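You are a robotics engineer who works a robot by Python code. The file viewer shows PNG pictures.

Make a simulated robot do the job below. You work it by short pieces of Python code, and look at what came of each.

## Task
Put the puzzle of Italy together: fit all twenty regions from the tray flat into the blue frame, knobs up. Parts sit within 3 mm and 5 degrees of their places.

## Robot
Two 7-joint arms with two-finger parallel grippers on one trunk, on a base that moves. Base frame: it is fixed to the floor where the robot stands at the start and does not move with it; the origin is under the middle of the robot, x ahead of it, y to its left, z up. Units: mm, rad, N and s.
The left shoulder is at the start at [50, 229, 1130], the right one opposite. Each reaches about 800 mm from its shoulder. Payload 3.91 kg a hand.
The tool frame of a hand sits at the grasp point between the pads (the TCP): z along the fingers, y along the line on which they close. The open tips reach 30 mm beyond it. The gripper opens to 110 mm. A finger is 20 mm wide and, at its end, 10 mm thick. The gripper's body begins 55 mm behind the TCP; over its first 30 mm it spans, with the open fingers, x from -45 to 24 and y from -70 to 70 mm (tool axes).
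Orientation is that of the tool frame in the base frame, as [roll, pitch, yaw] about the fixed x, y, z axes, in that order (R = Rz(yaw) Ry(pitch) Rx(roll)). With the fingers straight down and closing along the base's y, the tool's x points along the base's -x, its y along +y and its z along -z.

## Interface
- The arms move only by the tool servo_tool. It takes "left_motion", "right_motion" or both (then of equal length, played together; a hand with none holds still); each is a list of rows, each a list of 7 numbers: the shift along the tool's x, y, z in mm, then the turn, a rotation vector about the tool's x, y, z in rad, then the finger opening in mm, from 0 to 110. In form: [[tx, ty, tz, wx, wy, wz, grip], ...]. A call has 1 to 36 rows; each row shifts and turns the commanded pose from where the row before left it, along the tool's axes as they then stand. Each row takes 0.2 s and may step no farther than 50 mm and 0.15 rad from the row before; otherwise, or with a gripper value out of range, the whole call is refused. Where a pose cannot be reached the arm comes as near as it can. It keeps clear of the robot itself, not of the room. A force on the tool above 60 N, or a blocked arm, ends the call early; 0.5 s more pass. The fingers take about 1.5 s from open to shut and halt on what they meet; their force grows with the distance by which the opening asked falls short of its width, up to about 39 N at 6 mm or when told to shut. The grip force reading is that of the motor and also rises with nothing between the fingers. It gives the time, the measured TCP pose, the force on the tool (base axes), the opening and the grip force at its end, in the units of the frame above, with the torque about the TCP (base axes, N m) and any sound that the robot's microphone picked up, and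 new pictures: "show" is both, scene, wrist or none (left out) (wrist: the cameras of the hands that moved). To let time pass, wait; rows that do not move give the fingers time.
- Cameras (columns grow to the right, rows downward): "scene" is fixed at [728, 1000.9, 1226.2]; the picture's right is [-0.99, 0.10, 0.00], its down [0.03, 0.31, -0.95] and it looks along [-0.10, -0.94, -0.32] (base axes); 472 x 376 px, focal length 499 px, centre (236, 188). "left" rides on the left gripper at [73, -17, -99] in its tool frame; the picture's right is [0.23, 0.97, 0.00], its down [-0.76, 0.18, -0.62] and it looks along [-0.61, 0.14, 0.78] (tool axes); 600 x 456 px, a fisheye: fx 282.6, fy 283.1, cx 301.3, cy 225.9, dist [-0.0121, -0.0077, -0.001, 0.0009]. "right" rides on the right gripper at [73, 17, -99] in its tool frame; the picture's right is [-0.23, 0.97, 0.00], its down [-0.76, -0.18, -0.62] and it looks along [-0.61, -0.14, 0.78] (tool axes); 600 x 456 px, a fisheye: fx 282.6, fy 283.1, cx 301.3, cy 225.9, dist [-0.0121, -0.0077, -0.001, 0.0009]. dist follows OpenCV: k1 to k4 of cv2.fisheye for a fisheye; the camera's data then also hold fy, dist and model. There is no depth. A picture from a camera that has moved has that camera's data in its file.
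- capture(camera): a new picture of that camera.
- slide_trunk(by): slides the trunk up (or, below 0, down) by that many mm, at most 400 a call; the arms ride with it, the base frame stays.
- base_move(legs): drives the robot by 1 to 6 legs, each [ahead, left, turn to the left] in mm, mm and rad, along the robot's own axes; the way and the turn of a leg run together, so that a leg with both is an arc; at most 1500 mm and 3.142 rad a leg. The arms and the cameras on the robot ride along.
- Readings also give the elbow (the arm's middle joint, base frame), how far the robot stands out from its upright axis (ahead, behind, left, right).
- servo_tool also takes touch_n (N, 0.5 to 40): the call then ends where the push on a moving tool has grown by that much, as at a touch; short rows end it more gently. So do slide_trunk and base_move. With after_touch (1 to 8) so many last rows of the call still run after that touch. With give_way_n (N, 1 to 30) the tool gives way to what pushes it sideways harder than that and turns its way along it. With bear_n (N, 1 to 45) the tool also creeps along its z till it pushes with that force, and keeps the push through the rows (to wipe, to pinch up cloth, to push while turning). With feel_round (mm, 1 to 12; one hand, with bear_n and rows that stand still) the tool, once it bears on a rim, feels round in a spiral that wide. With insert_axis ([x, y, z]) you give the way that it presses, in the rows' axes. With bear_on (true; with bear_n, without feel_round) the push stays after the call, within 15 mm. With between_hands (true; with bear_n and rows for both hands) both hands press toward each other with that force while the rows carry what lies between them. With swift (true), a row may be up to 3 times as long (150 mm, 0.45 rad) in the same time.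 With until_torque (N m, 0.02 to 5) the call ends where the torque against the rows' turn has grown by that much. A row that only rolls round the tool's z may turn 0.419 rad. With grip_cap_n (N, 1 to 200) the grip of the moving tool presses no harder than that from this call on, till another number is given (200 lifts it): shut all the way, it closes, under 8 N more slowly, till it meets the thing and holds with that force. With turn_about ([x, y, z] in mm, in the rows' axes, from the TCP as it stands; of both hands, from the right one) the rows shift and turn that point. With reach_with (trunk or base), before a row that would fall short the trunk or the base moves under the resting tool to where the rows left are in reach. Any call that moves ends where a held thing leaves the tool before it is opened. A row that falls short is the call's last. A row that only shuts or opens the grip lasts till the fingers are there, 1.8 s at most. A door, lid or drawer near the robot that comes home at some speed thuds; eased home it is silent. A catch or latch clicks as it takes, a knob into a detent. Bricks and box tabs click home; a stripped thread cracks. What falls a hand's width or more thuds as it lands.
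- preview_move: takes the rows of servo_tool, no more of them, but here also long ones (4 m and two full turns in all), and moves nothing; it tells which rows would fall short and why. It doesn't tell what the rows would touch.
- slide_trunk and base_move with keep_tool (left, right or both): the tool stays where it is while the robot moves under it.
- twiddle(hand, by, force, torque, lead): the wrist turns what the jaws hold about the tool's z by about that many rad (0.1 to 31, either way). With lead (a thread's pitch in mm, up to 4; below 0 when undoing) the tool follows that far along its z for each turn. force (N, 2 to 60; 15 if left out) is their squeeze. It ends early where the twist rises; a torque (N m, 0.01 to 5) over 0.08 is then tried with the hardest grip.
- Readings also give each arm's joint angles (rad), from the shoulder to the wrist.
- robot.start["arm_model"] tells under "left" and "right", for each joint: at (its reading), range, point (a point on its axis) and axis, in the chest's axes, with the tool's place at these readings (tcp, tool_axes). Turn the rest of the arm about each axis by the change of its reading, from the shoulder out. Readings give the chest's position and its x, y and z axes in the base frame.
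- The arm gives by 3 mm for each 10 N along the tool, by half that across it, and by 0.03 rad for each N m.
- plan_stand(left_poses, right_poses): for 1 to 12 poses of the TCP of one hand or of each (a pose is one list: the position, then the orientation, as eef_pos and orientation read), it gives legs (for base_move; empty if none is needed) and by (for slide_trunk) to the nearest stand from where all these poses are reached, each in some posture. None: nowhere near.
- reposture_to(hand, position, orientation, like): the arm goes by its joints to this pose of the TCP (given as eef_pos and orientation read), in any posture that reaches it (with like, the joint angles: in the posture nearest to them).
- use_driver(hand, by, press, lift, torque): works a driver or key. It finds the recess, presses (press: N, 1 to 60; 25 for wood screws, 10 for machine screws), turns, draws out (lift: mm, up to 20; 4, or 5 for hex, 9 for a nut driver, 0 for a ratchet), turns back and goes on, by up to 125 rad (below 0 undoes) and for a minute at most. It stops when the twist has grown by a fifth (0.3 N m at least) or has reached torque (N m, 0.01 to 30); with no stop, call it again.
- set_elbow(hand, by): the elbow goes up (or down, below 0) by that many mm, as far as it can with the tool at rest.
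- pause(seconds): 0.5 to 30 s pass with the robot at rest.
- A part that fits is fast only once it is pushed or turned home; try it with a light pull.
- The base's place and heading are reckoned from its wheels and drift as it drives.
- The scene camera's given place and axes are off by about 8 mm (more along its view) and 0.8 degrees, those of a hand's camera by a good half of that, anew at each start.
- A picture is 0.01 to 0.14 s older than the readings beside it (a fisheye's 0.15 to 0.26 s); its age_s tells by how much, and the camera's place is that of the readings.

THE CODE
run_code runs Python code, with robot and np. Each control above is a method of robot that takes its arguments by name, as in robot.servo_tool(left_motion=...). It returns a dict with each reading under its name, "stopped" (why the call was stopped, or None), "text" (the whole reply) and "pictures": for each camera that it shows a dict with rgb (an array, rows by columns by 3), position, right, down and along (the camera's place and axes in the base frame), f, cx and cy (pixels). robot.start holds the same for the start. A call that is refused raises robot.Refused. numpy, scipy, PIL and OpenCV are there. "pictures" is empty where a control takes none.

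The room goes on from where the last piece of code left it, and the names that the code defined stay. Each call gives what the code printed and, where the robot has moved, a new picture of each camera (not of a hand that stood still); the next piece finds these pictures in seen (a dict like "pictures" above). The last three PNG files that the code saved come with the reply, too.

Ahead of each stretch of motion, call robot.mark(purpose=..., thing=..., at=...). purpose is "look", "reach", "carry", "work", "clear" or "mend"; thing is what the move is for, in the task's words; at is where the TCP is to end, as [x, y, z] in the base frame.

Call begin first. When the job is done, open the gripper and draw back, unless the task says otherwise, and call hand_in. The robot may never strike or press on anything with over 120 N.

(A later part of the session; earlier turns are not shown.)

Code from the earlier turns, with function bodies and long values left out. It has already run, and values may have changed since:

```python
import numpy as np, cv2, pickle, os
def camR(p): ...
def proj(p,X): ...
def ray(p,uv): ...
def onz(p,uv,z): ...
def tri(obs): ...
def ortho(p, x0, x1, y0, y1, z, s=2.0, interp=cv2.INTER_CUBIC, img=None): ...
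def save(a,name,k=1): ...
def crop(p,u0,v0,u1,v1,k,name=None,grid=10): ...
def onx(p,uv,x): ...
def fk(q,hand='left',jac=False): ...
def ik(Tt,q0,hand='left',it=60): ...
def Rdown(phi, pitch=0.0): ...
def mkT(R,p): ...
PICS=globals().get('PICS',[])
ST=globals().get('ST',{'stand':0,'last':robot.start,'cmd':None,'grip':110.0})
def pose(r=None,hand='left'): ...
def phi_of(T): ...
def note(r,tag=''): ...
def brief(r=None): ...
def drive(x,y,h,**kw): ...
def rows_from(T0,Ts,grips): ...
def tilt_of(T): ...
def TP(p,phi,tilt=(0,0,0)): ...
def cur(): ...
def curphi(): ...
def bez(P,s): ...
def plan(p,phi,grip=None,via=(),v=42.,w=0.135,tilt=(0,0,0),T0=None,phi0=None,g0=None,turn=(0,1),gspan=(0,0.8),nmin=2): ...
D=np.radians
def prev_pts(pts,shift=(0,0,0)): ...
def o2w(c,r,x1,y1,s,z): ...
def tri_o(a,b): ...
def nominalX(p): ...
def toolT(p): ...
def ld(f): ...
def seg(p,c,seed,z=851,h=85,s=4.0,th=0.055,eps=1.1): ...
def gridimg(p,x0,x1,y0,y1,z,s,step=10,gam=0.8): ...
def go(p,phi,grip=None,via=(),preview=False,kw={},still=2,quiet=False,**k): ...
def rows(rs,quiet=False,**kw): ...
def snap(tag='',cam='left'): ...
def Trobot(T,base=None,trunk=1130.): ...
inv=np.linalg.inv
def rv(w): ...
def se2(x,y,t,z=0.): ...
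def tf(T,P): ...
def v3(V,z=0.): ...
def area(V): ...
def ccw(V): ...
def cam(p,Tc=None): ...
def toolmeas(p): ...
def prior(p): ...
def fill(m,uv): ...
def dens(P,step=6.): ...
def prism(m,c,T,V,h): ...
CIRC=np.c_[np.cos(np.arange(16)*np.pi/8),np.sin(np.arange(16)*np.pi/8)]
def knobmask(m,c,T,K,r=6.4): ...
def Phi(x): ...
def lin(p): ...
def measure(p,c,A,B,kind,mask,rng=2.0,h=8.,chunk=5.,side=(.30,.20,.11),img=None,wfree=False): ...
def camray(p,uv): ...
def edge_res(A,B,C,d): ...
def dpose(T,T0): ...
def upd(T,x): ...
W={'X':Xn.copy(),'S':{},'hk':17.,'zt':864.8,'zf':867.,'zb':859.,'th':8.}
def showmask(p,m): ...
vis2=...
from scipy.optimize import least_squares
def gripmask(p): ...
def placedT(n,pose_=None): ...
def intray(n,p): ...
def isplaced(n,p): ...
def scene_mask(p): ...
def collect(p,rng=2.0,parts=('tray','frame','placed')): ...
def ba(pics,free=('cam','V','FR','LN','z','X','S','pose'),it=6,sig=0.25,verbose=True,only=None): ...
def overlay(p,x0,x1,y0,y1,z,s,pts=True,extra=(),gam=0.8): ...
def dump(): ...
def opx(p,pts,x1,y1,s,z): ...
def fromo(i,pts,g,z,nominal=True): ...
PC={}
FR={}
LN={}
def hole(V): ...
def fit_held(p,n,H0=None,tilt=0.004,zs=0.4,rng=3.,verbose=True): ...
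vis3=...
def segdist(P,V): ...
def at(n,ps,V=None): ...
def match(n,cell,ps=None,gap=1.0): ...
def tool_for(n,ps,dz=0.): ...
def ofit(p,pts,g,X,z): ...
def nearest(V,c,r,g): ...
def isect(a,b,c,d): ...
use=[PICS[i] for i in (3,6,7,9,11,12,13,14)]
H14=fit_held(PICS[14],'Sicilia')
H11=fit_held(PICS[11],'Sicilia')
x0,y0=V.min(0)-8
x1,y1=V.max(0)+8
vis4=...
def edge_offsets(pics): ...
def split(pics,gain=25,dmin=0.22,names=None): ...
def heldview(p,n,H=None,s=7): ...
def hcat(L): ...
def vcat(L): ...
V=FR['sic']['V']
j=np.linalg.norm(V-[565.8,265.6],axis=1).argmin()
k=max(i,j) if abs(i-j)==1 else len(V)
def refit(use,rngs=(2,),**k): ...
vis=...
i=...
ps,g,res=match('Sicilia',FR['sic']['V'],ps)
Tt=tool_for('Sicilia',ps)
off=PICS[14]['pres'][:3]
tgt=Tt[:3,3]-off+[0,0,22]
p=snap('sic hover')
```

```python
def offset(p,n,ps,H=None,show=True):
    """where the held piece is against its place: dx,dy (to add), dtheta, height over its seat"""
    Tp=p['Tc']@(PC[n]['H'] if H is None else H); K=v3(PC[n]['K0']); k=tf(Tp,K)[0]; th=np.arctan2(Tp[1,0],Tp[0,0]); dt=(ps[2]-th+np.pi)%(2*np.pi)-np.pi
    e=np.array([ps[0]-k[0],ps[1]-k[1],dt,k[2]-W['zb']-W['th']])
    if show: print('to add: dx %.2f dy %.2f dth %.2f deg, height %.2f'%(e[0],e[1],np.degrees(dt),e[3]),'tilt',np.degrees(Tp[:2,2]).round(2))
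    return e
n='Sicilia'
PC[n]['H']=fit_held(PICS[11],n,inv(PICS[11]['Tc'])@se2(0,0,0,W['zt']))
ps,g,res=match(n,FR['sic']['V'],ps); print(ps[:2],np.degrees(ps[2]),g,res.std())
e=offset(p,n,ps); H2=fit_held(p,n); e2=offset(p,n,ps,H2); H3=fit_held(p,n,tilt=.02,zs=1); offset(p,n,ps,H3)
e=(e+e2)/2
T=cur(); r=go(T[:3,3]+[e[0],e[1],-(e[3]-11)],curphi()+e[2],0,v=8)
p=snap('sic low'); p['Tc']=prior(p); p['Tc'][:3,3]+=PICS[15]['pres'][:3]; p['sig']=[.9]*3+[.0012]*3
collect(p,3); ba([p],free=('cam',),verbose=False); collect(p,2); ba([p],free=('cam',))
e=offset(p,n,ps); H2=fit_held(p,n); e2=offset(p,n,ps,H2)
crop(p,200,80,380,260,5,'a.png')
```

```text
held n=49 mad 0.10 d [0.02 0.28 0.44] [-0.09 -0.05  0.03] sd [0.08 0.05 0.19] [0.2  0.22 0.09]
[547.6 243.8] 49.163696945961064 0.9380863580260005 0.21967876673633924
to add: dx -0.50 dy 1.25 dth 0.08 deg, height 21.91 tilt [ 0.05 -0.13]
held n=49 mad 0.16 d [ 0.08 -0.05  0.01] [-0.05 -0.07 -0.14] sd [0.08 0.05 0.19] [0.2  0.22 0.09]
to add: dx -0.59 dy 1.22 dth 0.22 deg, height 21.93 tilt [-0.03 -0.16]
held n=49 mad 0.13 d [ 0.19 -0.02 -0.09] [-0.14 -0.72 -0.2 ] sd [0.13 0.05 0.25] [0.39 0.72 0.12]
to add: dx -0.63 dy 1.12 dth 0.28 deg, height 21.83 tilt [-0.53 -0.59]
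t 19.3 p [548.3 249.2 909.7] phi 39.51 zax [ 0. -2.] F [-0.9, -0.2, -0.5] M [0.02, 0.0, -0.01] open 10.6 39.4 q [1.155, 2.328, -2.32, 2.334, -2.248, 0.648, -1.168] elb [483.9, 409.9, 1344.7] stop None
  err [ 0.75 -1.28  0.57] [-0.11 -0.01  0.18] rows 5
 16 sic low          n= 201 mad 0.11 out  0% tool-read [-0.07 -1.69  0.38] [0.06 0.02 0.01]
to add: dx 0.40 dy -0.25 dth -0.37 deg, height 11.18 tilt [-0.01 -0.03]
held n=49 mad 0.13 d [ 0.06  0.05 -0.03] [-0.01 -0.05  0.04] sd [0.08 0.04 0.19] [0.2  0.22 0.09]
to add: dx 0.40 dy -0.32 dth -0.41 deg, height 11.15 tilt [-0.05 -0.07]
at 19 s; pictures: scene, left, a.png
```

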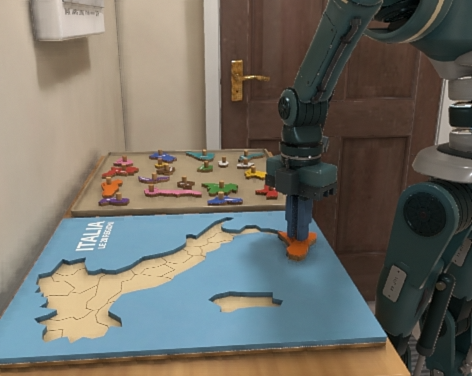

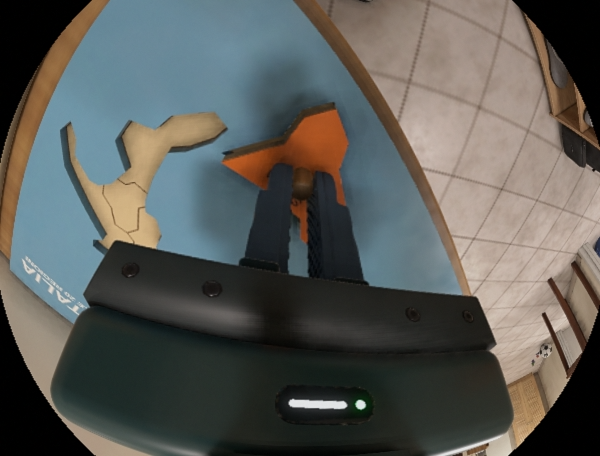

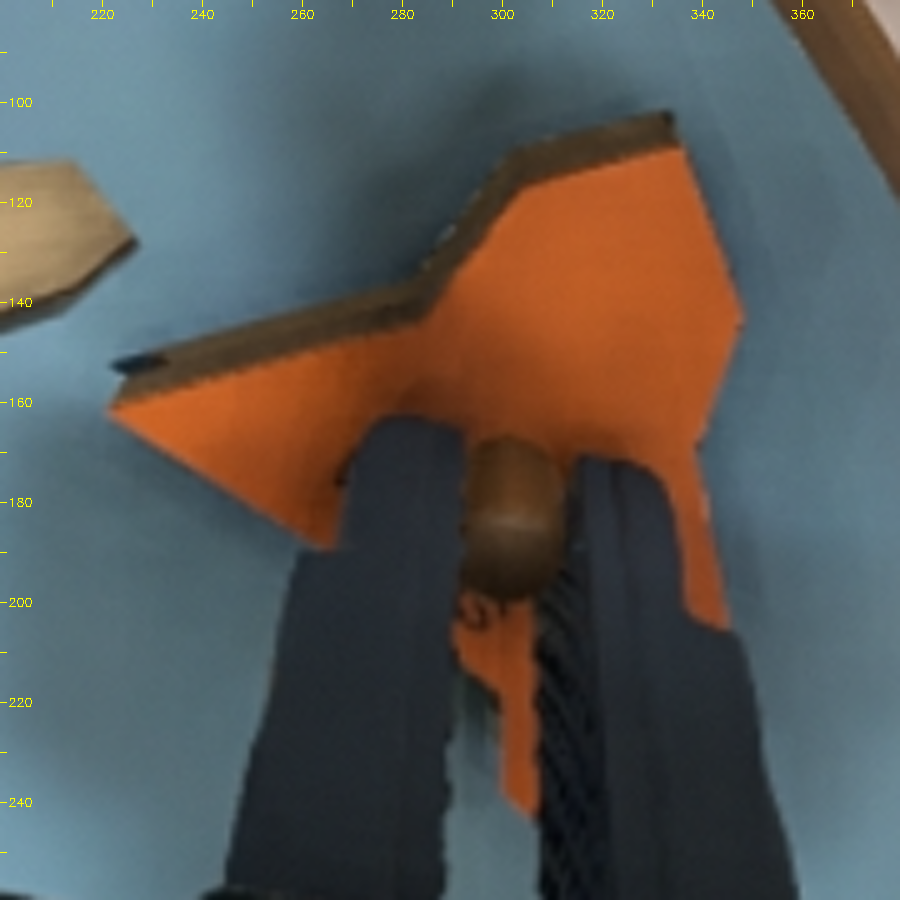

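```python
def wrow(dx,dy,dz,dth,T,g):
    Tn=mkT(rv([0,0,dth])@T[:3,:3],T[:3,3]+[dx,dy,dz]); return rows_from(T,[Tn],[g])[0],Tn
def sink(e,steps,touch=2.0):
    T=cur(); rs=[]
    for i,dz in enumerate(steps):
        a,T=wrow(*( (e[0],e[1]) if i==0 else (0,0)),-dz,e[2] if i==0 else 0,T,ST['grip']); rs.append(a)
    return rows(rs,touch_n=touch)
def locate(tag,ref=None,rng=3,verbose=True):
    p=snap(tag); p['Tc']=prior(p); ref=ref or next(q for q in PICS[-2::-1] if 'pres' in q); p['Tc'][:3,3]+=ref['pres'][:3]; p['sig']=[1.5]*3+[.0012]*3
    collect(p,rng); ba([p],free=('cam',),verbose=False); collect(p,2); ba([p],free=('cam',),verbose=verbose); p['sig']=[.9]*3+[.0012]*3; return p
e=(e+e2)/2
r=sink(e*0.8,[1,1,1,1,1,1.5,1.5,1.5,1,1,1])
p=locate('sic in'); e=offset(p,n,ps); H2=fit_held(p,n); e2=offset(p,n,ps,H2)
crop(p,200,80,380,260,5,'a.png')
```

```text
t 21.8 p [547.1 248.7 898.3] phi 39.05 zax [ 0. -2.] F [-0.2, -0.1, 0.7] M [-0.02, 0.0, 0.01] open 10.6 38.9 q [1.127, 2.278, -2.334, 2.316, -2.297, 0.607, -1.101] elb [502.1, 404.6, 1343.3] stop stopped in row 10 (left hand): the force on the tool changed by as much as was asked; the commanded pose now lies on the row's line, as far along as the tool got
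 17 sic in           n= 182 mad 0.12 out  0% tool-read [ 1.39 -2.26  1.18] [ 0.05  0.   -0.06]
to add: dx 0.33 dy 0.18 dth 0.12 deg, height 1.82 tilt [-0.03 -0.01]
held n=43 mad 0.10 d [ 0.39  0.24 -0.69] [ 0.13 -0.01  0.33] sd [0.08 0.06 0.2 ] [0.2  0.22 0.12]
to add: dx 0.25 dy -0.27 dth -0.21 deg, height 1.14 tilt [ 0.06 -0.11]
at 22 s; pictures: scene, left, a.png
```

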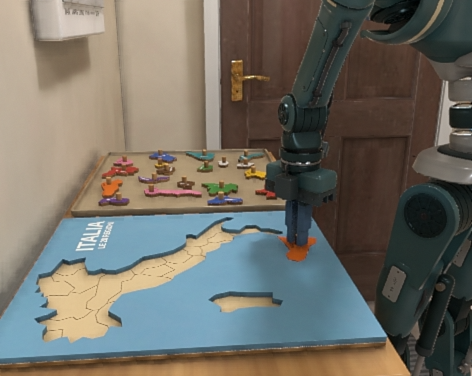

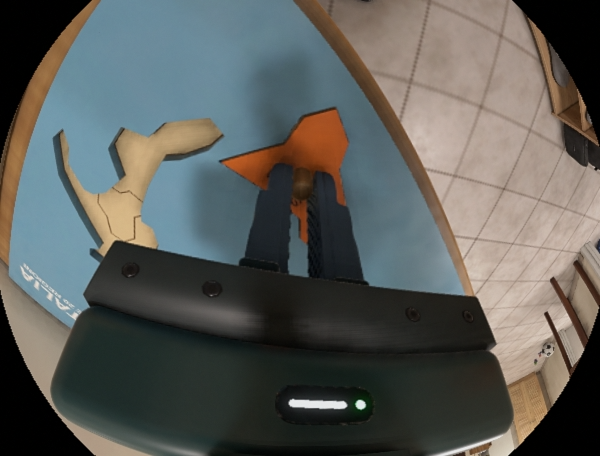

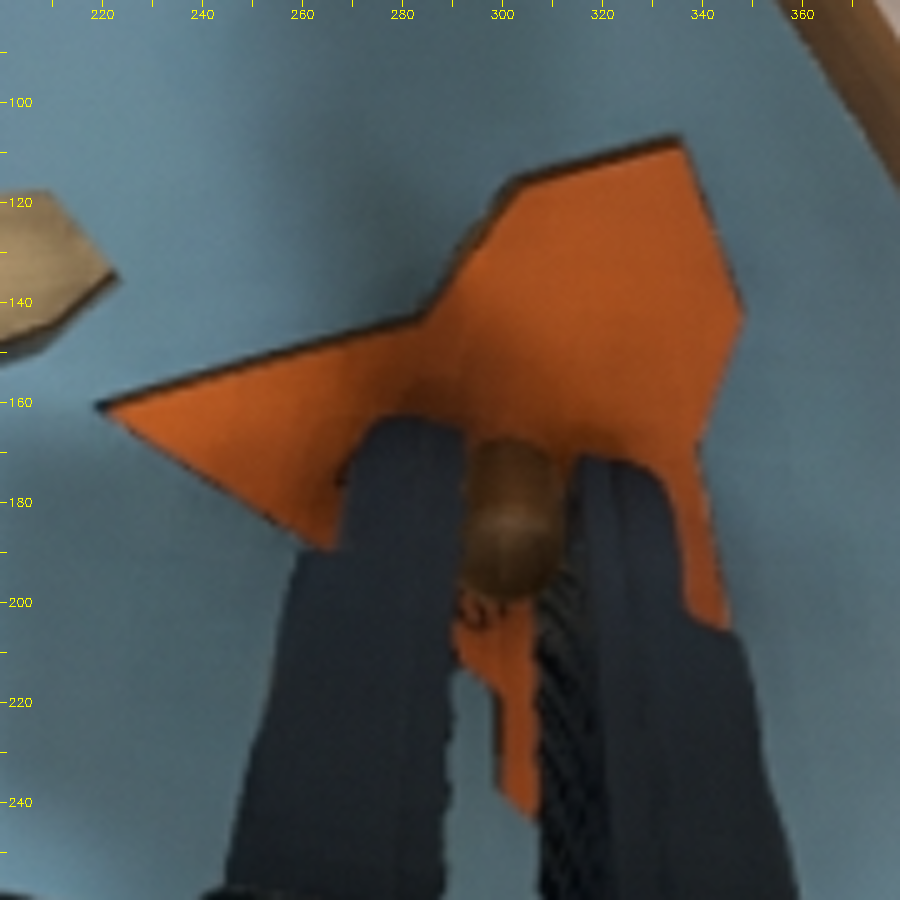

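```python
def release(n,ps_now,op=22,up=0):
    robot.mark(purpose='clear',thing=n,at=[float(v) for v in cur()[:3,3]+[0,0,25]])
    r=rows([[0,0,0,0,0,0,op]],quiet=True)
    PC[n]['pose']=np.array(ps_now,float); PC[n]['since']=len(PICS); ST['held']=None; ST.setdefault('placed',[]).append(n); return r
PC[n]['target']=ps.copy()
release(n,ps-e2[:3],op=24); W['dep0']=7.
robot.mark(purpose='look',thing='the printed borders in the frame',at=[780,305,1075])
p0=cur()[:3,3]
print(go([780,305,1075],D(40),110,via=[p0+[0,0,70],p0+[60,10,150]],gspan=(0.2,0.9),preview=True))
r=go([780,305,1075],D(40),110,via=[p0+[0,0,70],p0+[60,10,150]],gspan=(0.2,0.9))
p=snap('mainland'); p['Tc']=prior(p); p['Tc'][:3,3]+=[0.3,-1.7,0]
ps_=snap('scene','scene')
save(ortho(cam(p),690,980,180,510,W['zf'],4),'a.png')
```

```text
('every row is in reach', 12)
t 25.2 p [ 780.8  304.  1076.9] phi 40.14 zax [-1. -0.] F [-0.5, 0.2, -0.7] M [0.0, -0.03, 0.01] open 109.9 0.1 q [0.836, 2.286, -1.489, 1.648, -1.093, 1.075, -2.129] elb [521.5, 371.4, 1402.7] stop None
  err [ 0.8 -1.   1.9] [-0.01  0.07  0.14] rows 12
at 25 s; pictures: scene, left, a.png
```

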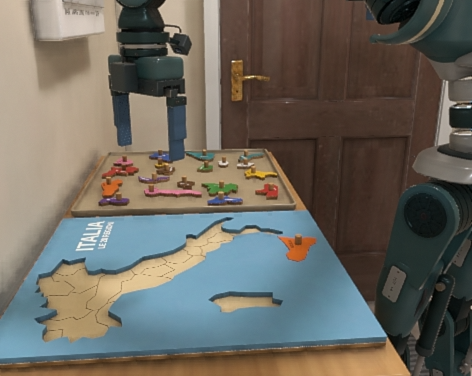

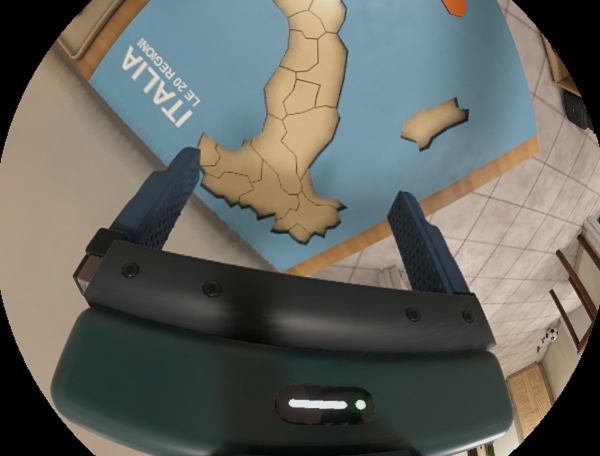

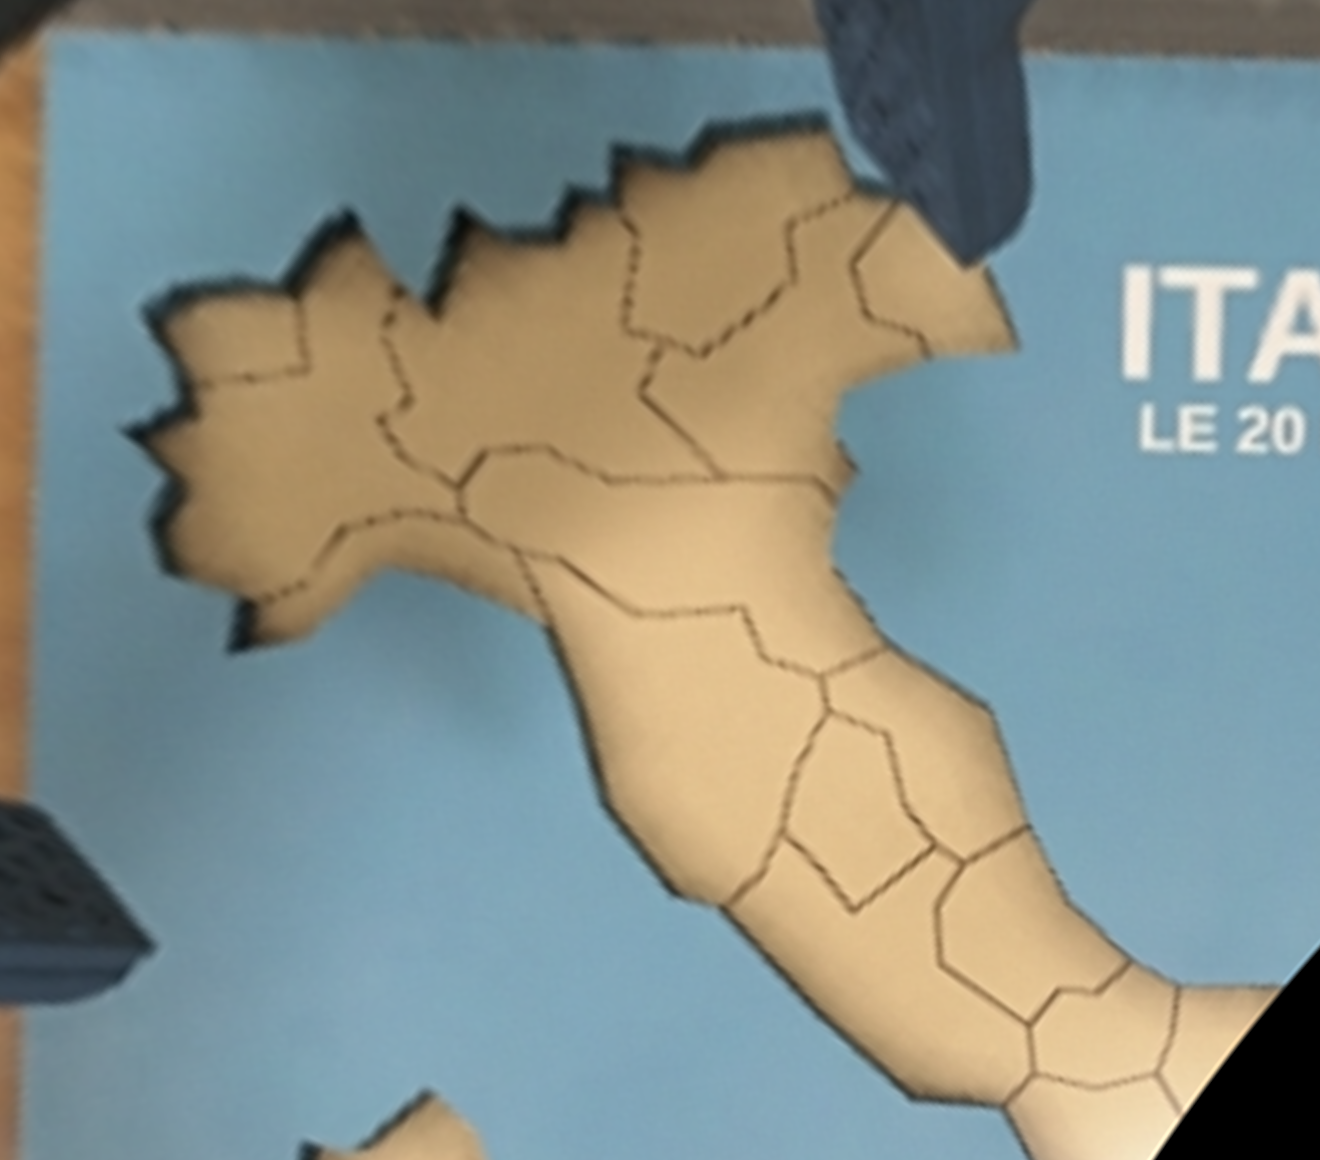

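```python
p=PICS[18]; print(p['tag'])
def gam(a,g=.7): return np.clip(255*(a/255.)**g,0,255).astype(np.uint8)
save(gam(ortho(cam(p),805,965,245,490,W['zf'],6)),'a.png')
save(gam(ortho(cam(p),680,850,190,400,W['zf'],6)),'b.png')
save(hcat([gam(ortho(cam(PICS[13]),630,730,170,290,W['zf'],6)),gam(ortho(cam(PICS[15]),630,730,150,270,W['zf'],6))]),'c.png')
```

```text
mainland
at 25 s; pictures: a.png, b.png, c.png
```

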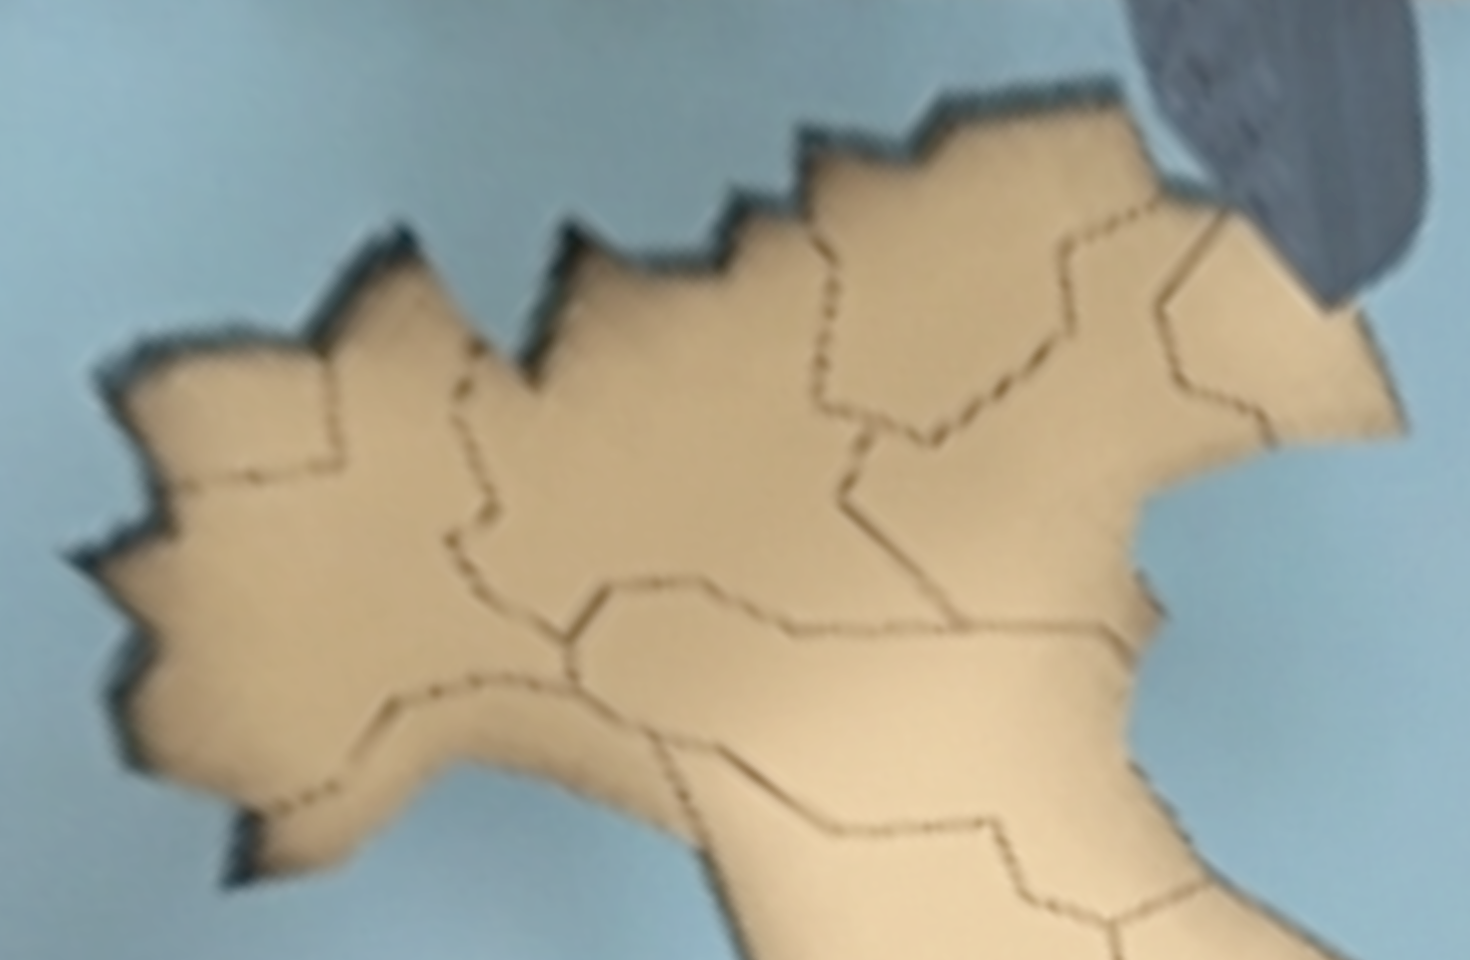

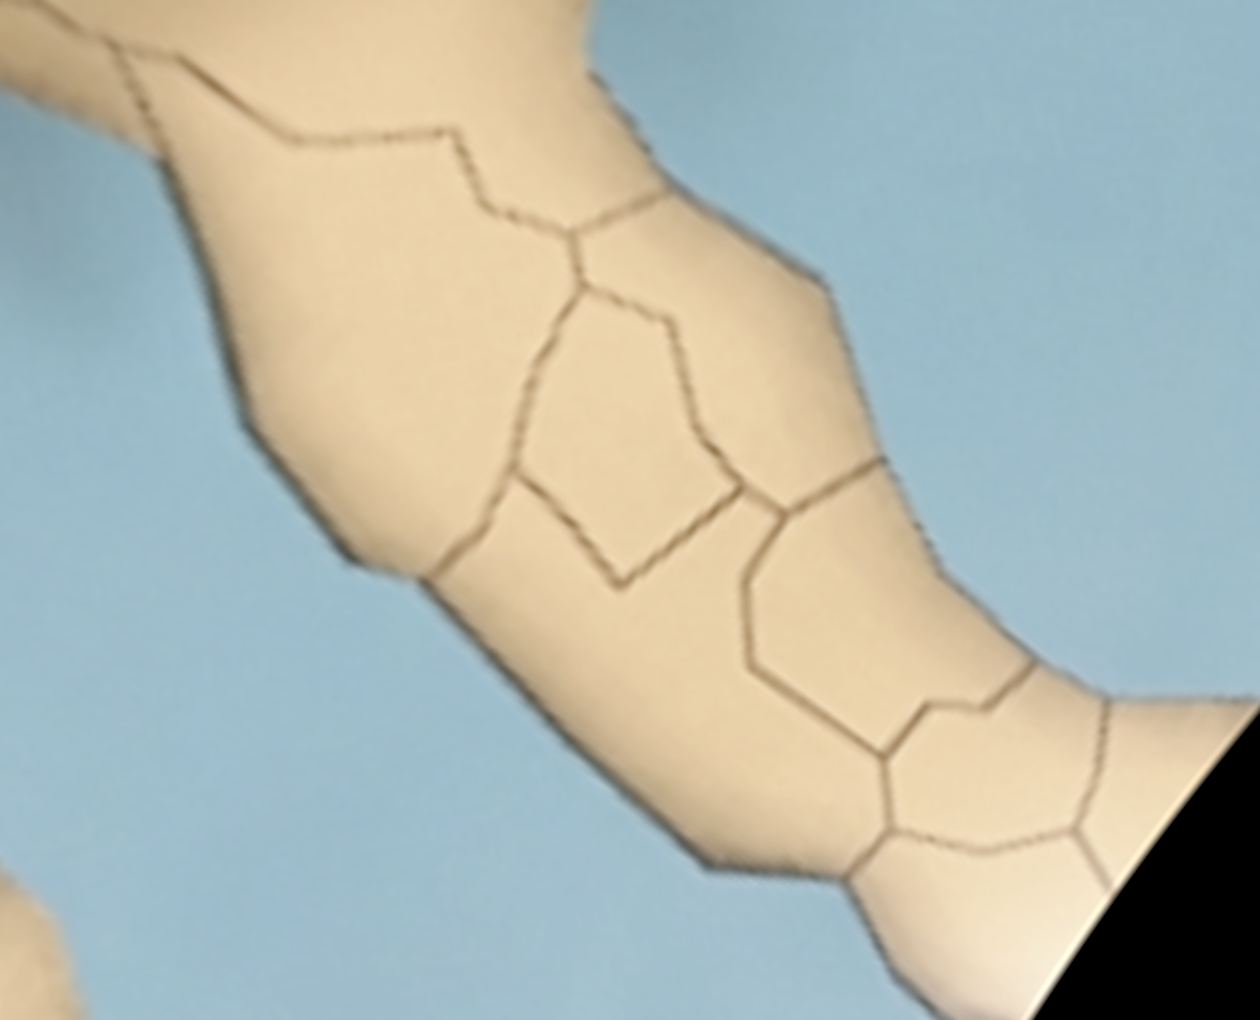

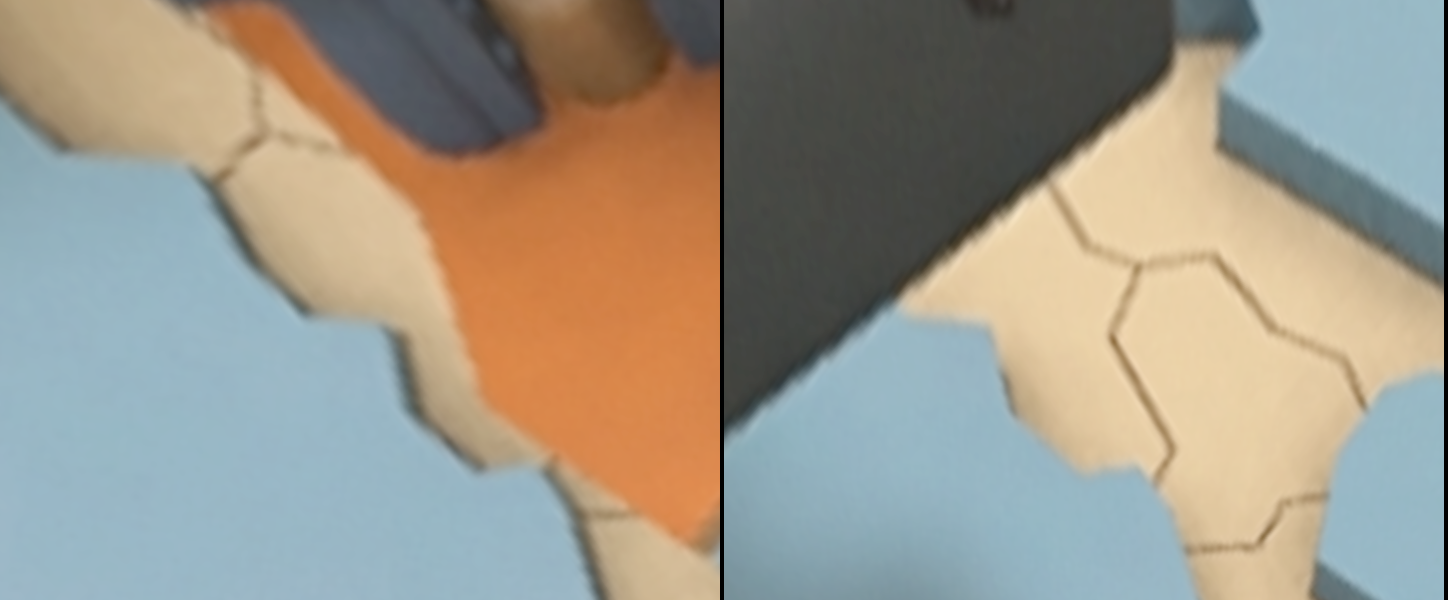

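```python
zf=W['zf']; gN=(965,490,6,zf); gC=(850,400,6,zf); g13=(730,290,6,zf); g15=(730,270,6,zf)
old={i:cam(PICS[i],PICS[i]['Tc'].copy()) for i in (13,15,18)}
p=PICS[18]; p['sig']=[2.]*3+[.0012]*3
for rng in (4,3,2): collect(p,rng); ba([p],free=('cam',),verbose=rng==2)
p['sig']=[.9]*3+[.0012]*3
def sd(i,pts,g,z): return onz(cam(PICS[i]),opx(old[i],pts,*g),z)[:,:2]
c1=sd(18,[(540,772),(455,757),(345,868),(217,892),(235,805),(122,768),(104,690),(134,632),(57,555),(152,515),(146,470),(90,378),(150,337),(240,325),(303,332),(345,262),(403,218),(480,338),(518,360),(570,212),(617,255),(713,255),(733,183),(793,198),(797,122),(903,147),(940,95),(1117,73),(1163,177),(1235,192),(1400,215),(1352,300),(1412,437),(1275,447),(1143,495),(1133,560),(1170,612),(1138,660),(1128,757)],gN,zf)
c2=sd(18,[(672,185),(828,282),(885,457),(943,572),(1037,660)],gC,zf)
S_=FR['south']['V']; print(S_.round(1).tolist())
```

```text
18 mainland         n= 174 mad 0.37 out 26% tool-read [-1.31 -3.24  0.4 ] [ 0.05 -0.17 -0.12]
[[759.8, 246.1], [744.8, 231.8], [733.4, 213.9], [733.8, 183.7], [723.8, 179.9], [717.6, 188.0], [714.6, 186.1], [677.9, 126.5], [653.8, 108.6], [639.6, 114.1], [647.7, 125.7], [660.2, 131.0], [669.6, 154.1], [663.6, 161.8], [655.1, 167.8], [637.0, 171.3], [623.9, 152.4], [604.3, 152.3], [597.0, 169.8], [582.5, 171.8], [561.8, 188.0], [563.0, 200.4], [576.1, 200.4], [593.3, 192.8], [602.2, 185.3], [623.1, 188.9], [635.8, 192.9], [681.7, 244.8], [736.1, 283.5]]
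at 25 s; pictures: none, as the robot has not moved
```

```python
p=PICS[18]; p['Tc']=prior(p); p['Tc'][:3,3]+=[0.3,-1.7,0]
c1=sd(18,[(540,772),(455,757),(345,868),(217,892),(235,805),(122,768),(104,690),(134,632),(57,555),(152,515),(146,470),(90,378),(150,337),(240,325),(303,332),(345,262),(403,218),(480,338),(518,360),(570,212),(617,255),(713,255),(733,183),(793,198),(797,122),(903,147),(940,95),(1117,73),(1163,177),(1235,192),(1400,215),(1352,300),(1412,437),(1275,447),(1143,495),(1133,560),(1170,612),(1138,660),(1128,757)],gN,zf)
c2=sd(18,[(672,185),(828,282),(885,457),(943,572),(1037,660)],gC,zf)
c4=sd(13,[(578,520),(543,463),(480,472),(405,412),(382,325),(303,318),(245,262),(192,166)],g13,zf)
c5=sd(18,[(705,868),(420,582),(350,565),(243,425),(205,280),(160,162)],gC,zf)
FR['main']=dict(V=hole(np.vstack([c1,c2,S_[2:26],c4,c5]))); del FR['south']
# rim: north edge from the picture
nn=sd(18,[(45,36),(1300,61)],(980,510,4,zf),zf); R_=FR['rim']['V']; print(R_)
i_sw=np.linalg.norm(R_-[500,507],axis=1).argmin(); i_se=np.linalg.norm(R_-[495,93],axis=1).argmin(); i_ne=np.linalg.norm(R_-[965,84],axis=1).argmin()
FR['rim']['V']=ccw([R_[i_sw],R_[i_se],isect(R_[i_se],R_[i_ne],nn[0],nn[1]),nn[0]]); print(FR['rim']['V'])
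chains={
'aos_pie':(18,gN,[(168,492),(340,466),(326,350)]),
'pie_lom':(18,gN,[(482,345),(455,412),(495,515),(450,538),(485,597),(568,638)]),
'lom_emi':(18,gN,[(568,638),(607,587),(700,580),(795,631),(963,626)]),
'ven_emi':(18,gN,[(963,626),(1100,627),(1135,664)]),
'pie_emi':(18,gN,[(568,638),(577,690)]),
'pie_lig':(18,gN,[(577,690),(497,679),(393,705),(340,785),(255,815)]),
'lig_emi':(18,gN,[(577,690),(622,722),(655,736)]),
'lig_tos':(18,gN,[(655,736),(705,845)]),
'emi_tos':(18,gN,[(655,736),(720,748),(828,829),(993,822),(1027,898),(1112,923)]),
'emi_mar':(18,gN,[(1112,923),(1210,880)]),
'lom_tre':(18,gN,[(810,220),(835,265),(820,403),(870,418)]),
'lom_ven':(18,gN,[(870,418),(843,497),(963,626)]),
'tre_ven':(18,gN,[(870,418),(932,441),(1070,328),(1067,243),(1165,200)]),
'ven_fri':(18,gN,[(1228,212),(1161,302),(1183,385),(1258,412),(1278,450)]),
'tos_mar':(18,gC,[(571,234),(582,287)]),
'tos_umb':(18,gC,[(582,287),(537,368),(515,467)]),
'tos_laz':(18,gC,[(515,467),(484,530),(432,578)]),
'umb_laz':(18,gC,[(515,467),(620,586),(743,488)]),
'umb_mar':(18,gC,[(582,287),(670,321),(698,430),(743,488)]),
'laz_mar':(18,gC,[(743,488),(785,514)]),
'mar_abr':(18,gC,[(785,514),(882,459)]),
'laz_abr':(18,gC,[(785,514),(745,580),(751,666),(884,756)]),
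'abr_mol':(18,gC,[(884,756),(927,705),(987,708),(1035,662)]),
'laz_mol':(18,gC,[(884,756),(891,830)]),
'laz_cam':(18,gC,[(891,830),(848,877)]),
'mol_cam':(18,gC,[(891,830),(985,851),(1075,830)]),
'mol_pug':(18,gC,[(1075,830),(1100,760),(1106,700)]),
'cam_pug':(15,g15,[(310,160),(362,245),(415,266)]),
'pug_bas':(15,g15,[(415,266),(492,256),(550,329),(621,360),(648,418)]),
'cam_bas':(15,g15,[(415,266),(389,338),(449,449),(425,497)]),
'bas_cal':(15,g15,[(452,551),(534,547),(560,502),(615,494)])}
nodes=[];LN={'E':[],'ch':{}}
for k,(i,g,pts) in chains.items():
    ids=[]
    for a,x in enumerate(sd(i,pts,g,W['zb'])):
        d=np.linalg.norm(np.array(nodes)-x,axis=1) if nodes else np.array([9.])
        if a in (0,len(pts)-1) and d.min()<(8 if (k=='cam_pug' and a==0) else 1.5): ids.append(int(d.argmin()))
        else: nodes.append(x); ids.append(len(nodes)-1)
    LN['ch'][k]=ids; LN['E']+=list(zip(ids[:-1],ids[1:]))
LN['V']=np.array(nodes); print(len(nodes),LN['ch']['cam_pug'],LN['ch']['mol_pug'])
for i in (3,6,7): PICS[i]['parts']=('tray',)
PICS[12]['parts']=('tray',)
use=[PICS[i] for i in (3,6,7,9,11,12,13,14,15,16,17,18)]
refit(use,(3,2.5,2))
save(overlay(PICS[18],690,980,180,510,W['zf'],4),'a.png'); save(overlay(PICS[14],540,780,90,300,W['zf'],5),'b.png'); dump()
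```

```text
[[500.79 508.59]
 [491.78  91.71]
 [962.11  81.44]
 [968.76 500.44]]
[[500.79 508.59]
 [491.78  91.71]
 [962.69  81.43]
 [971.   498.75]]
79 [63, 66, 67] [63, 64, 65]
  3 after drive      n= 114 mad 0.17 out  0% tool-read [ 4.4  -1.54 -1.05] [0.08 0.01 0.12]
  6 tray A           n= 173 mad 0.11 out  1% tool-read [-0.45  1.54 -2.06] [-0.19 -0.08 -0.17]
  7 sic hover        n= 308 mad 0.07 out  0% tool-read [ 0.8  -0.03  3.2 ] [ 0.51 -0.08 -0.34]
  9 sic touch        n= 267 mad 0.06 out  0% tool-read [ 0.41  0.87 -0.53] [ 0.08 -0.02  0.01]
 11 sic grip         n= 269 mad 0.06 out  0% tool-read [0.39 0.84 0.18] [ 0.01 -0.03  0.01]
 12 sic lifted       n= 198 mad 0.11 out  1% tool-read [ 0.9   1.16 -1.39] [ 0.02 -0.   -0.02]
 13 frame A          n= 247 mad 0.11 out  0% tool-read [-0.19 -0.29 -0.8 ] [-0.08  0.07  0.08]
 14 sic way          n= 313 mad 0.08 out  0% tool-read [ 0.89 -0.63 -0.22] [ 0.   -0.02 -0.08]
 15 sic hover        n= 260 mad 0.09 out  0% tool-read [ 0.06 -0.67  0.02] [-0.01  0.03 -0.  ]
 16 sic low          n= 220 mad 0.08 out  0% tool-read [-0.35 -0.65  0.1 ] [ 0.03 -0.02  0.03]
 17 sic in           n= 199 mad 0.07 out  0% tool-read [ 1.12 -1.19  0.89] [ 0.01 -0.03 -0.05]
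 18 mainland         n= 350 mad 0.06 out  0% tool-read [-0.38 -2.01  0.64] [-0.05 -0.06  0.03]
X [ 2.84 -1.13 -2.69] [ 0.03 -0.37  0.12] {'zt': np.float64(864.16), 'zf': np.float64(866.1), 'zb': np.float64(858.28), 'th': np.float64(8.0)}
at 25 s; pictures: a.png, b.png
```

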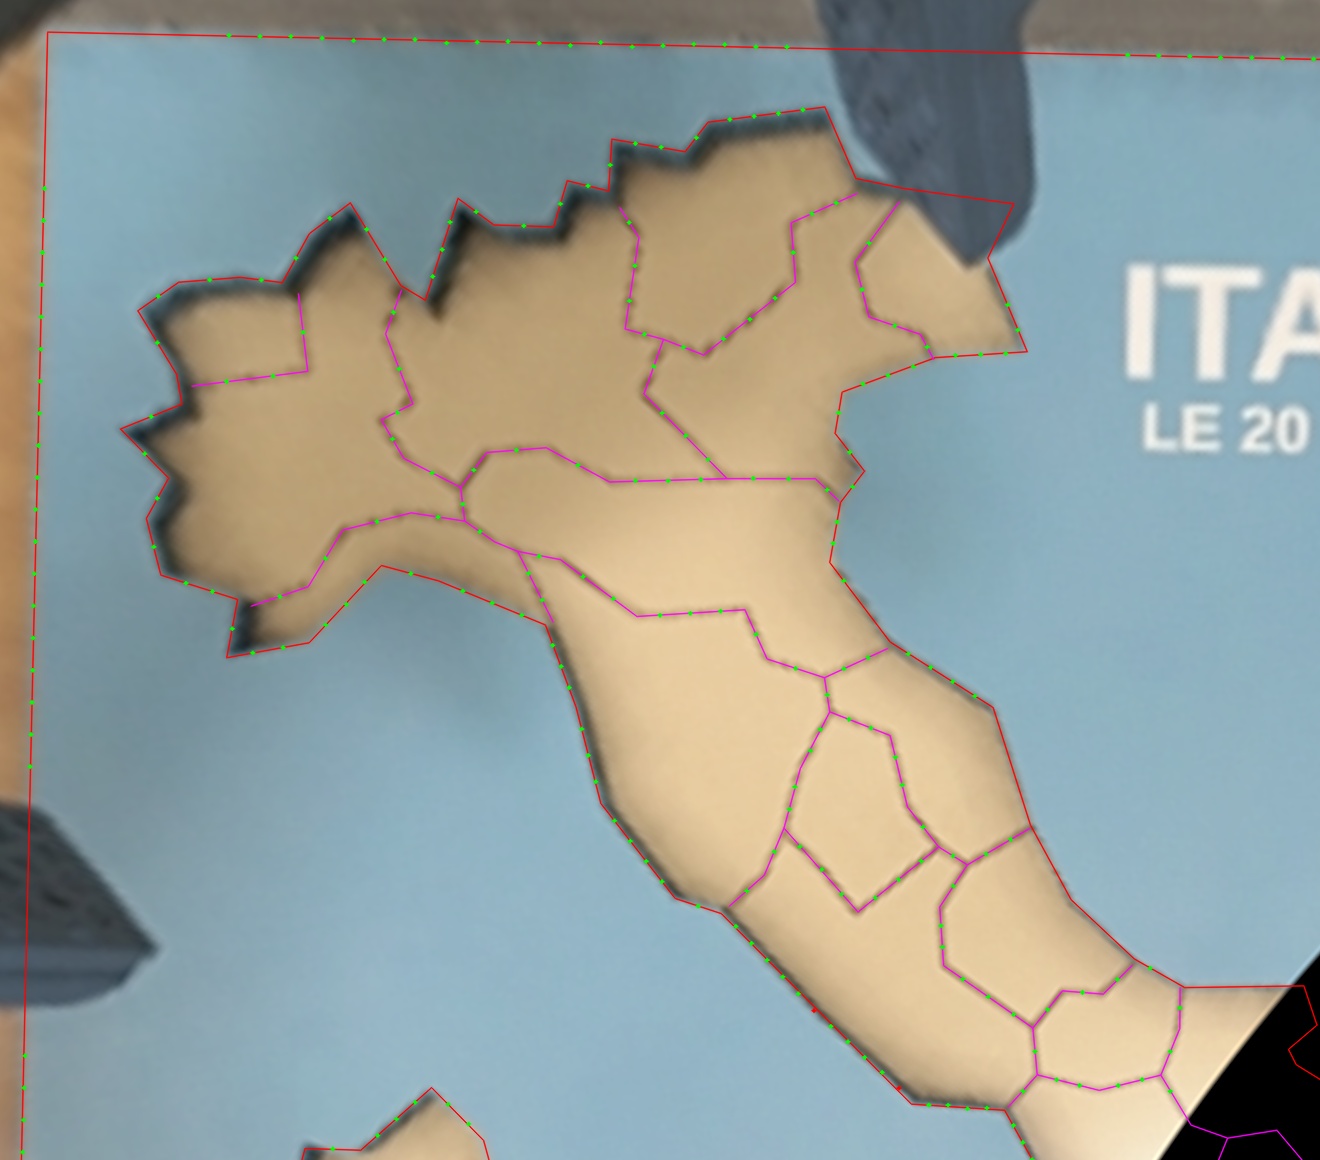

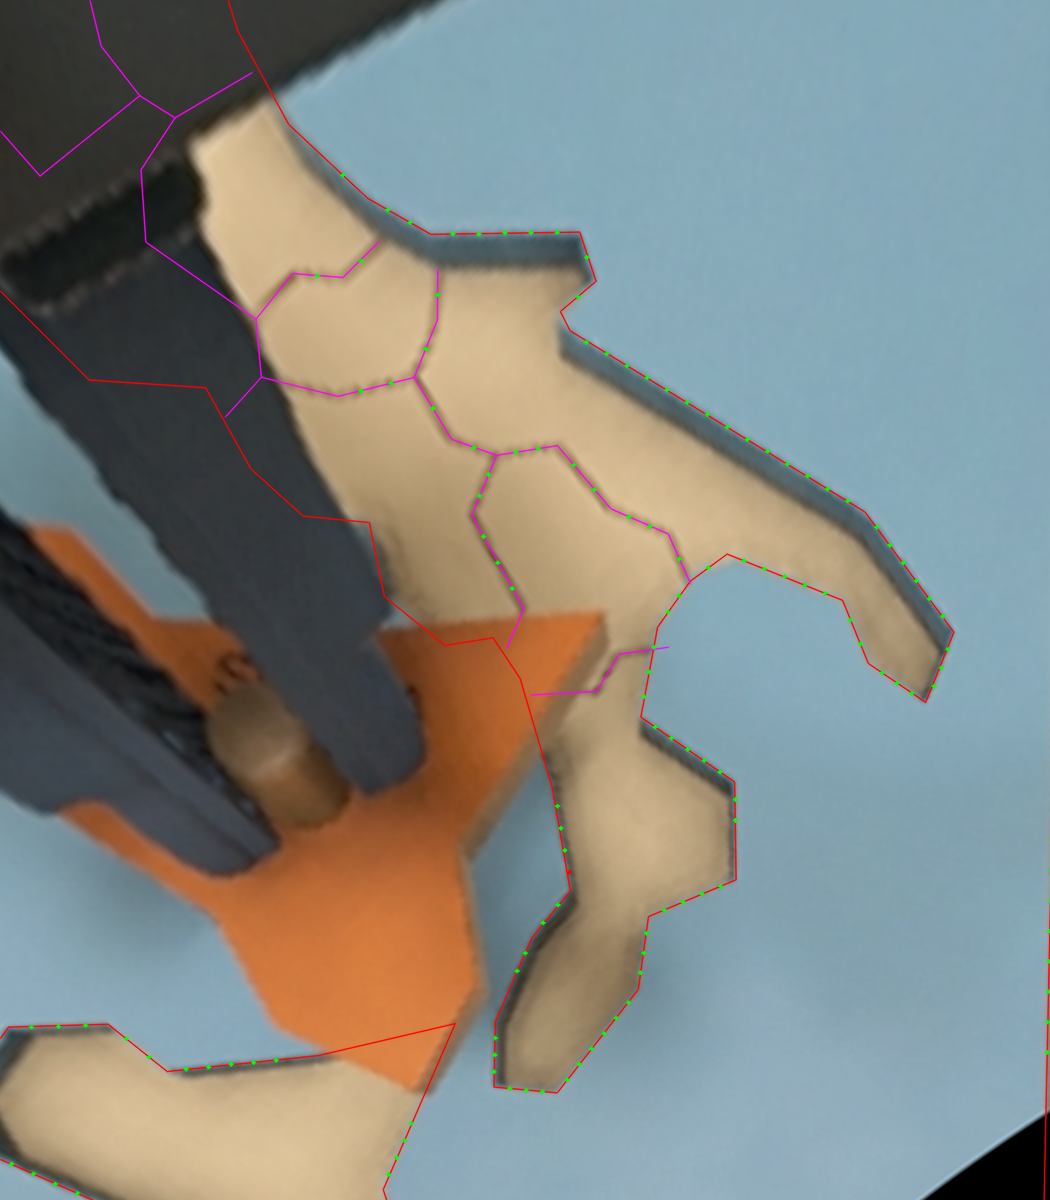

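```python
vis5=r'''
CELLS={'Aosta':['aos_pie'],'Piemonte':['aos_pie','pie_lom','pie_emi','pie_lig'],'Liguria':['pie_lig','lig_emi','lig_tos'],'Lombardia':['pie_lom','lom_emi','lom_ven','lom_tre'],
'Trentino':['lom_tre','tre_ven'],'Veneto':['tre_ven','lom_ven','ven_emi','ven_fri'],'Friuli':['ven_fri'],'Emilia':['ven_emi','lom_emi','pie_emi','lig_emi','emi_tos','emi_mar'],
'Toscana':['lig_tos','emi_tos','tos_mar','tos_umb','tos_laz'],'Umbria':['tos_umb','umb_laz','umb_mar'],'Marche':['emi_mar','tos_mar','umb_mar','laz_mar','mar_abr'],
'Lazio':['tos_laz','umb_laz','laz_mar','laz_abr','laz_mol','laz_cam'],'Abruzzo':['mar_abr','laz_abr','abr_mol'],'Molise':['abr_mol','laz_mol','mol_cam','mol_pug'],
'Campania':['laz_cam','mol_cam','cam_pug','cam_bas'],'Puglia':['mol_pug','cam_pug','pug_bas'],'Basilicata':['pug_bas','cam_bas','bas_cal'],'Calabria':['bas_cal']}
def chain(k):
    ids=LN['ch'][k]; out=[ids[0]]; adj={}
    for i,j in LN['E']: adj.setdefault(i,[]).append(j)
    for a,b in zip(ids[:-1],ids[1:]):
        st=[[a]]
        while st:
            q=st.pop(0)
            if q[-1]==b: out+=q[1:]; break
            st+=[q+[j] for j in adj.get(q[-1],[]) if j==b or j>=79]
    return out
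def coastpos(x,prev):
    """where a border line, drawn on to the wall, meets the coast"""
    V=FR['main']['V']; A=V; E=np.roll(V,-1,0)-V; u=(x-prev)/np.linalg.norm(x-prev); den=E[:,0]*u[1]-E[:,1]*u[0]
    t=((x-A)[:,0]*u[1]-(x-A)[:,1]*u[0])/(den+1e-12); P=A+np.clip(t,0,1)[:,None]*E; cost=np.abs((P-x)@u)*0.3+np.abs((P-x)@[-u[1],u[0]]); i=cost.argmin(); return i+min(np.clip(t[i],0,1),0.9999),P[i]
def cell(n):
    """ccw outline, and for each edge whether it is the frame's wall"""
    if n in ('Sicilia','Sardegna'): V=ccw(FR[n[:3].lower()]['V']); return V,np.ones(len(V),bool)
    ch=[chain(k) for k in CELLS[n]]; runs=[]
    while ch:
        r=ch.pop(0); go_=True
        while go_:
            go_=False
            for c in ch:
                for cc in (c,c[::-1]):
                    if cc[0]==r[-1]: r=r+cc[1:]; go_=True
                    elif cc[-1]==r[0]: r=cc[:-1]+r; go_=True
                    if go_: break
                if go_: ch.remove(c); break
        runs.append(r)
    if runs[0][0]==runs[0][-1]: V=ccw(LN['V'][runs[0][:-1]]); return V,np.zeros(len(V),bool)
    C=FR['main']['V']; N=len(C); R=[]
    for r in runs:
        P=LN['V'][r].copy(); a,P[0]=coastpos(P[0],P[1]); b,P[-1]=coastpos(P[-1],P[-2]); R.append((a,b,P))
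    def arc(a,b):
        f=(b-a)%N
        if f<=N/2: return [C[i%N] for i in range(int(a)+1,int(a)+1+N) if (i-a)<f]
        return arc(b,a)[::-1]
    best=None
    for flip in ((0,1) if len(R)==2 else (0,)):
        Rr=[R[0]]+([(R[1][1],R[1][0],R[1][2][::-1]) if flip else R[1]] if len(R)==2 else []); V=[];w=[]; tot=0
        for k,(a,b,P) in enumerate(Rr):
            nx=Rr[(k+1)%len(Rr)][0]; ar=arc(b,nx); tot+=len(ar); V+=list(P)+ar; w+=[False]*(len(P)-1)+[True]*(1+len(ar))
        if best is None or tot<best[0]: best=(tot,np.array(V),np.array(w))
    _,V,w=best
    keep=np.linalg.norm(np.roll(V,-1,0)-V,axis=1)>0.05; V=V[keep]; w=w[keep]
    if area(V)<0: V=V[::-1].copy(); w=np.roll(w[::-1],-1)
    return V,w
def segnear(P,V):
    A=V; E=np.roll(V,-1,0)-A; t=np.clip((((P[:,None]-A)*E).sum(2))/(E*E).sum(1),0,1); return np.linalg.norm(P[:,None]-(A+t[...,None]*E),axis=2).argmin(1)
def match2(n,ps=None,verbose=True):
    V,w=cell(n); Vd=dens(PC[n]['V'],1.5)
    if ps is None: ps=match(n,V,None,0.8)[0]
    gw,gl=W.get('gw',.95),W.get('gl',.5)
    def f(x): P=at(n,x,Vd); return segdist(P,V)-np.where(w[segnear(P,V)],gw,gl)
    s=least_squares(f,ps,loss='cauchy',f_scale=0.25,x_scale=[1,1,.02]); P=at(n,s.x,Vd); d=segdist(P,V); iw=w[segnear(P,V)]
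    if verbose: print('%-11s at'%n,s.x[:2].round(2),'turn %.2f'%np.degrees(s.x[2]),'wall %.2f line %.2f'%(np.median(d[iw]) if iw.any() else 0,np.median(d[~iw]) if (~iw).any() else 0),'sd %.2f min %.2f'%(s.fun.std(),d.min()))
    return s.x
def inset(V,g):
    E=np.roll(V,-1,0)-V; Nn=np.c_[-E[:,1],E[:,0]]/np.linalg.norm(E,axis=1)[:,None]; out=[]; g=np.ones(len(V))*g
    for i in range(len(V)):
        M=np.array([Nn[i-1],Nn[i]]); b=np.array([g[i-1],g[i]]); out.append(V[i]+np.linalg.solve(M.T@M+0.01*np.eye(2),M.T@b))
    return np.array(out)
def drawmap(x0,x1,y0,y1,s,polys,dots=()):
    a=np.full((int((x1-x0)*s),int((y1-y0)*s),3),255,np.uint8); px=lambda P:np.round(np.c_[(y1-P[:,1])*s,(x1-P[:,0])*s]*8).astype(np.int32)
    for P,col in polys: cv2.polylines(a,[px(P)],True,col,1,cv2.LINE_AA,3)
    return a
'''
open('vis5.py','w').write(vis5); exec(vis5)
V=FR['main']['V']; i=np.linalg.norm(V-[717.6,188],axis=1).argmin(); print(V[i-2:i+3])
pol=[]
for n in list(CELLS)+['Sicilia','Sardegna']: pol.append((cell(n)[0],(0,0,0)))
for n in PC:
    PC[n]['target']=match2(n); pol+= [(at(n,PC[n]['target']),(255,0,0)),(at(n,PC[n]['target'],PC[n]['K']+6*CIRC),(0,0,255))]
save(drawmap(550,960,100,480,3.2,pol),'a.png')
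save(ortho(cam(PICS[6]),700,960,-410,20,W['zt'],3.4),'b.png')
save(ortho(cam(PICS[14]),690,930,-140,30,W['zt'],3.4),'c.png')
```

```text
[[733.66 184.16]
 [723.84 180.87]
 [717.8  188.01]
 [713.95 186.07]
 [677.69 127.09]]
Sicilia     at [547.26 244.41] turn 49.28 wall 0.90 line 0.00 sd 0.21 min 0.10
Lombardia   at [895.05 380.66] turn -81.35 wall 0.86 line 0.54 sd 0.28 min -0.05
Campania    at [693.43 225.52] turn 41.48 wall 1.05 line 0.60 sd 0.38 min -1.41
Toscana     at [796.21 337.61] turn 82.12 wall 0.83 line 0.42 sd 0.33 min -0.93
Molise      at [721.54 228.87] turn 21.23 wall 1.21 line 0.53 sd 0.65 min -2.78
Umbria      at [778.11 298.65] turn -10.76 wall 0.00 line 0.68 sd 0.18 min -0.02
Abruzzo     at [747.47 258.24] turn -29.32 wall 0.62 line 0.39 sd 0.30 min -0.59
Lazio       at [738.46 289.81] turn -32.73 wall 0.92 line 0.51 sd 0.34 min -0.32
Veneto      at [881.93 320.43] turn 168.22 wall 0.99 line 0.54 sd 0.38 min -0.35
Calabria    at [615.87 169.55] turn -49.07 wall 0.84 line 0.56 sd 0.98 min -0.88
at 25 s; pictures: a.png, b.png, c.png
```

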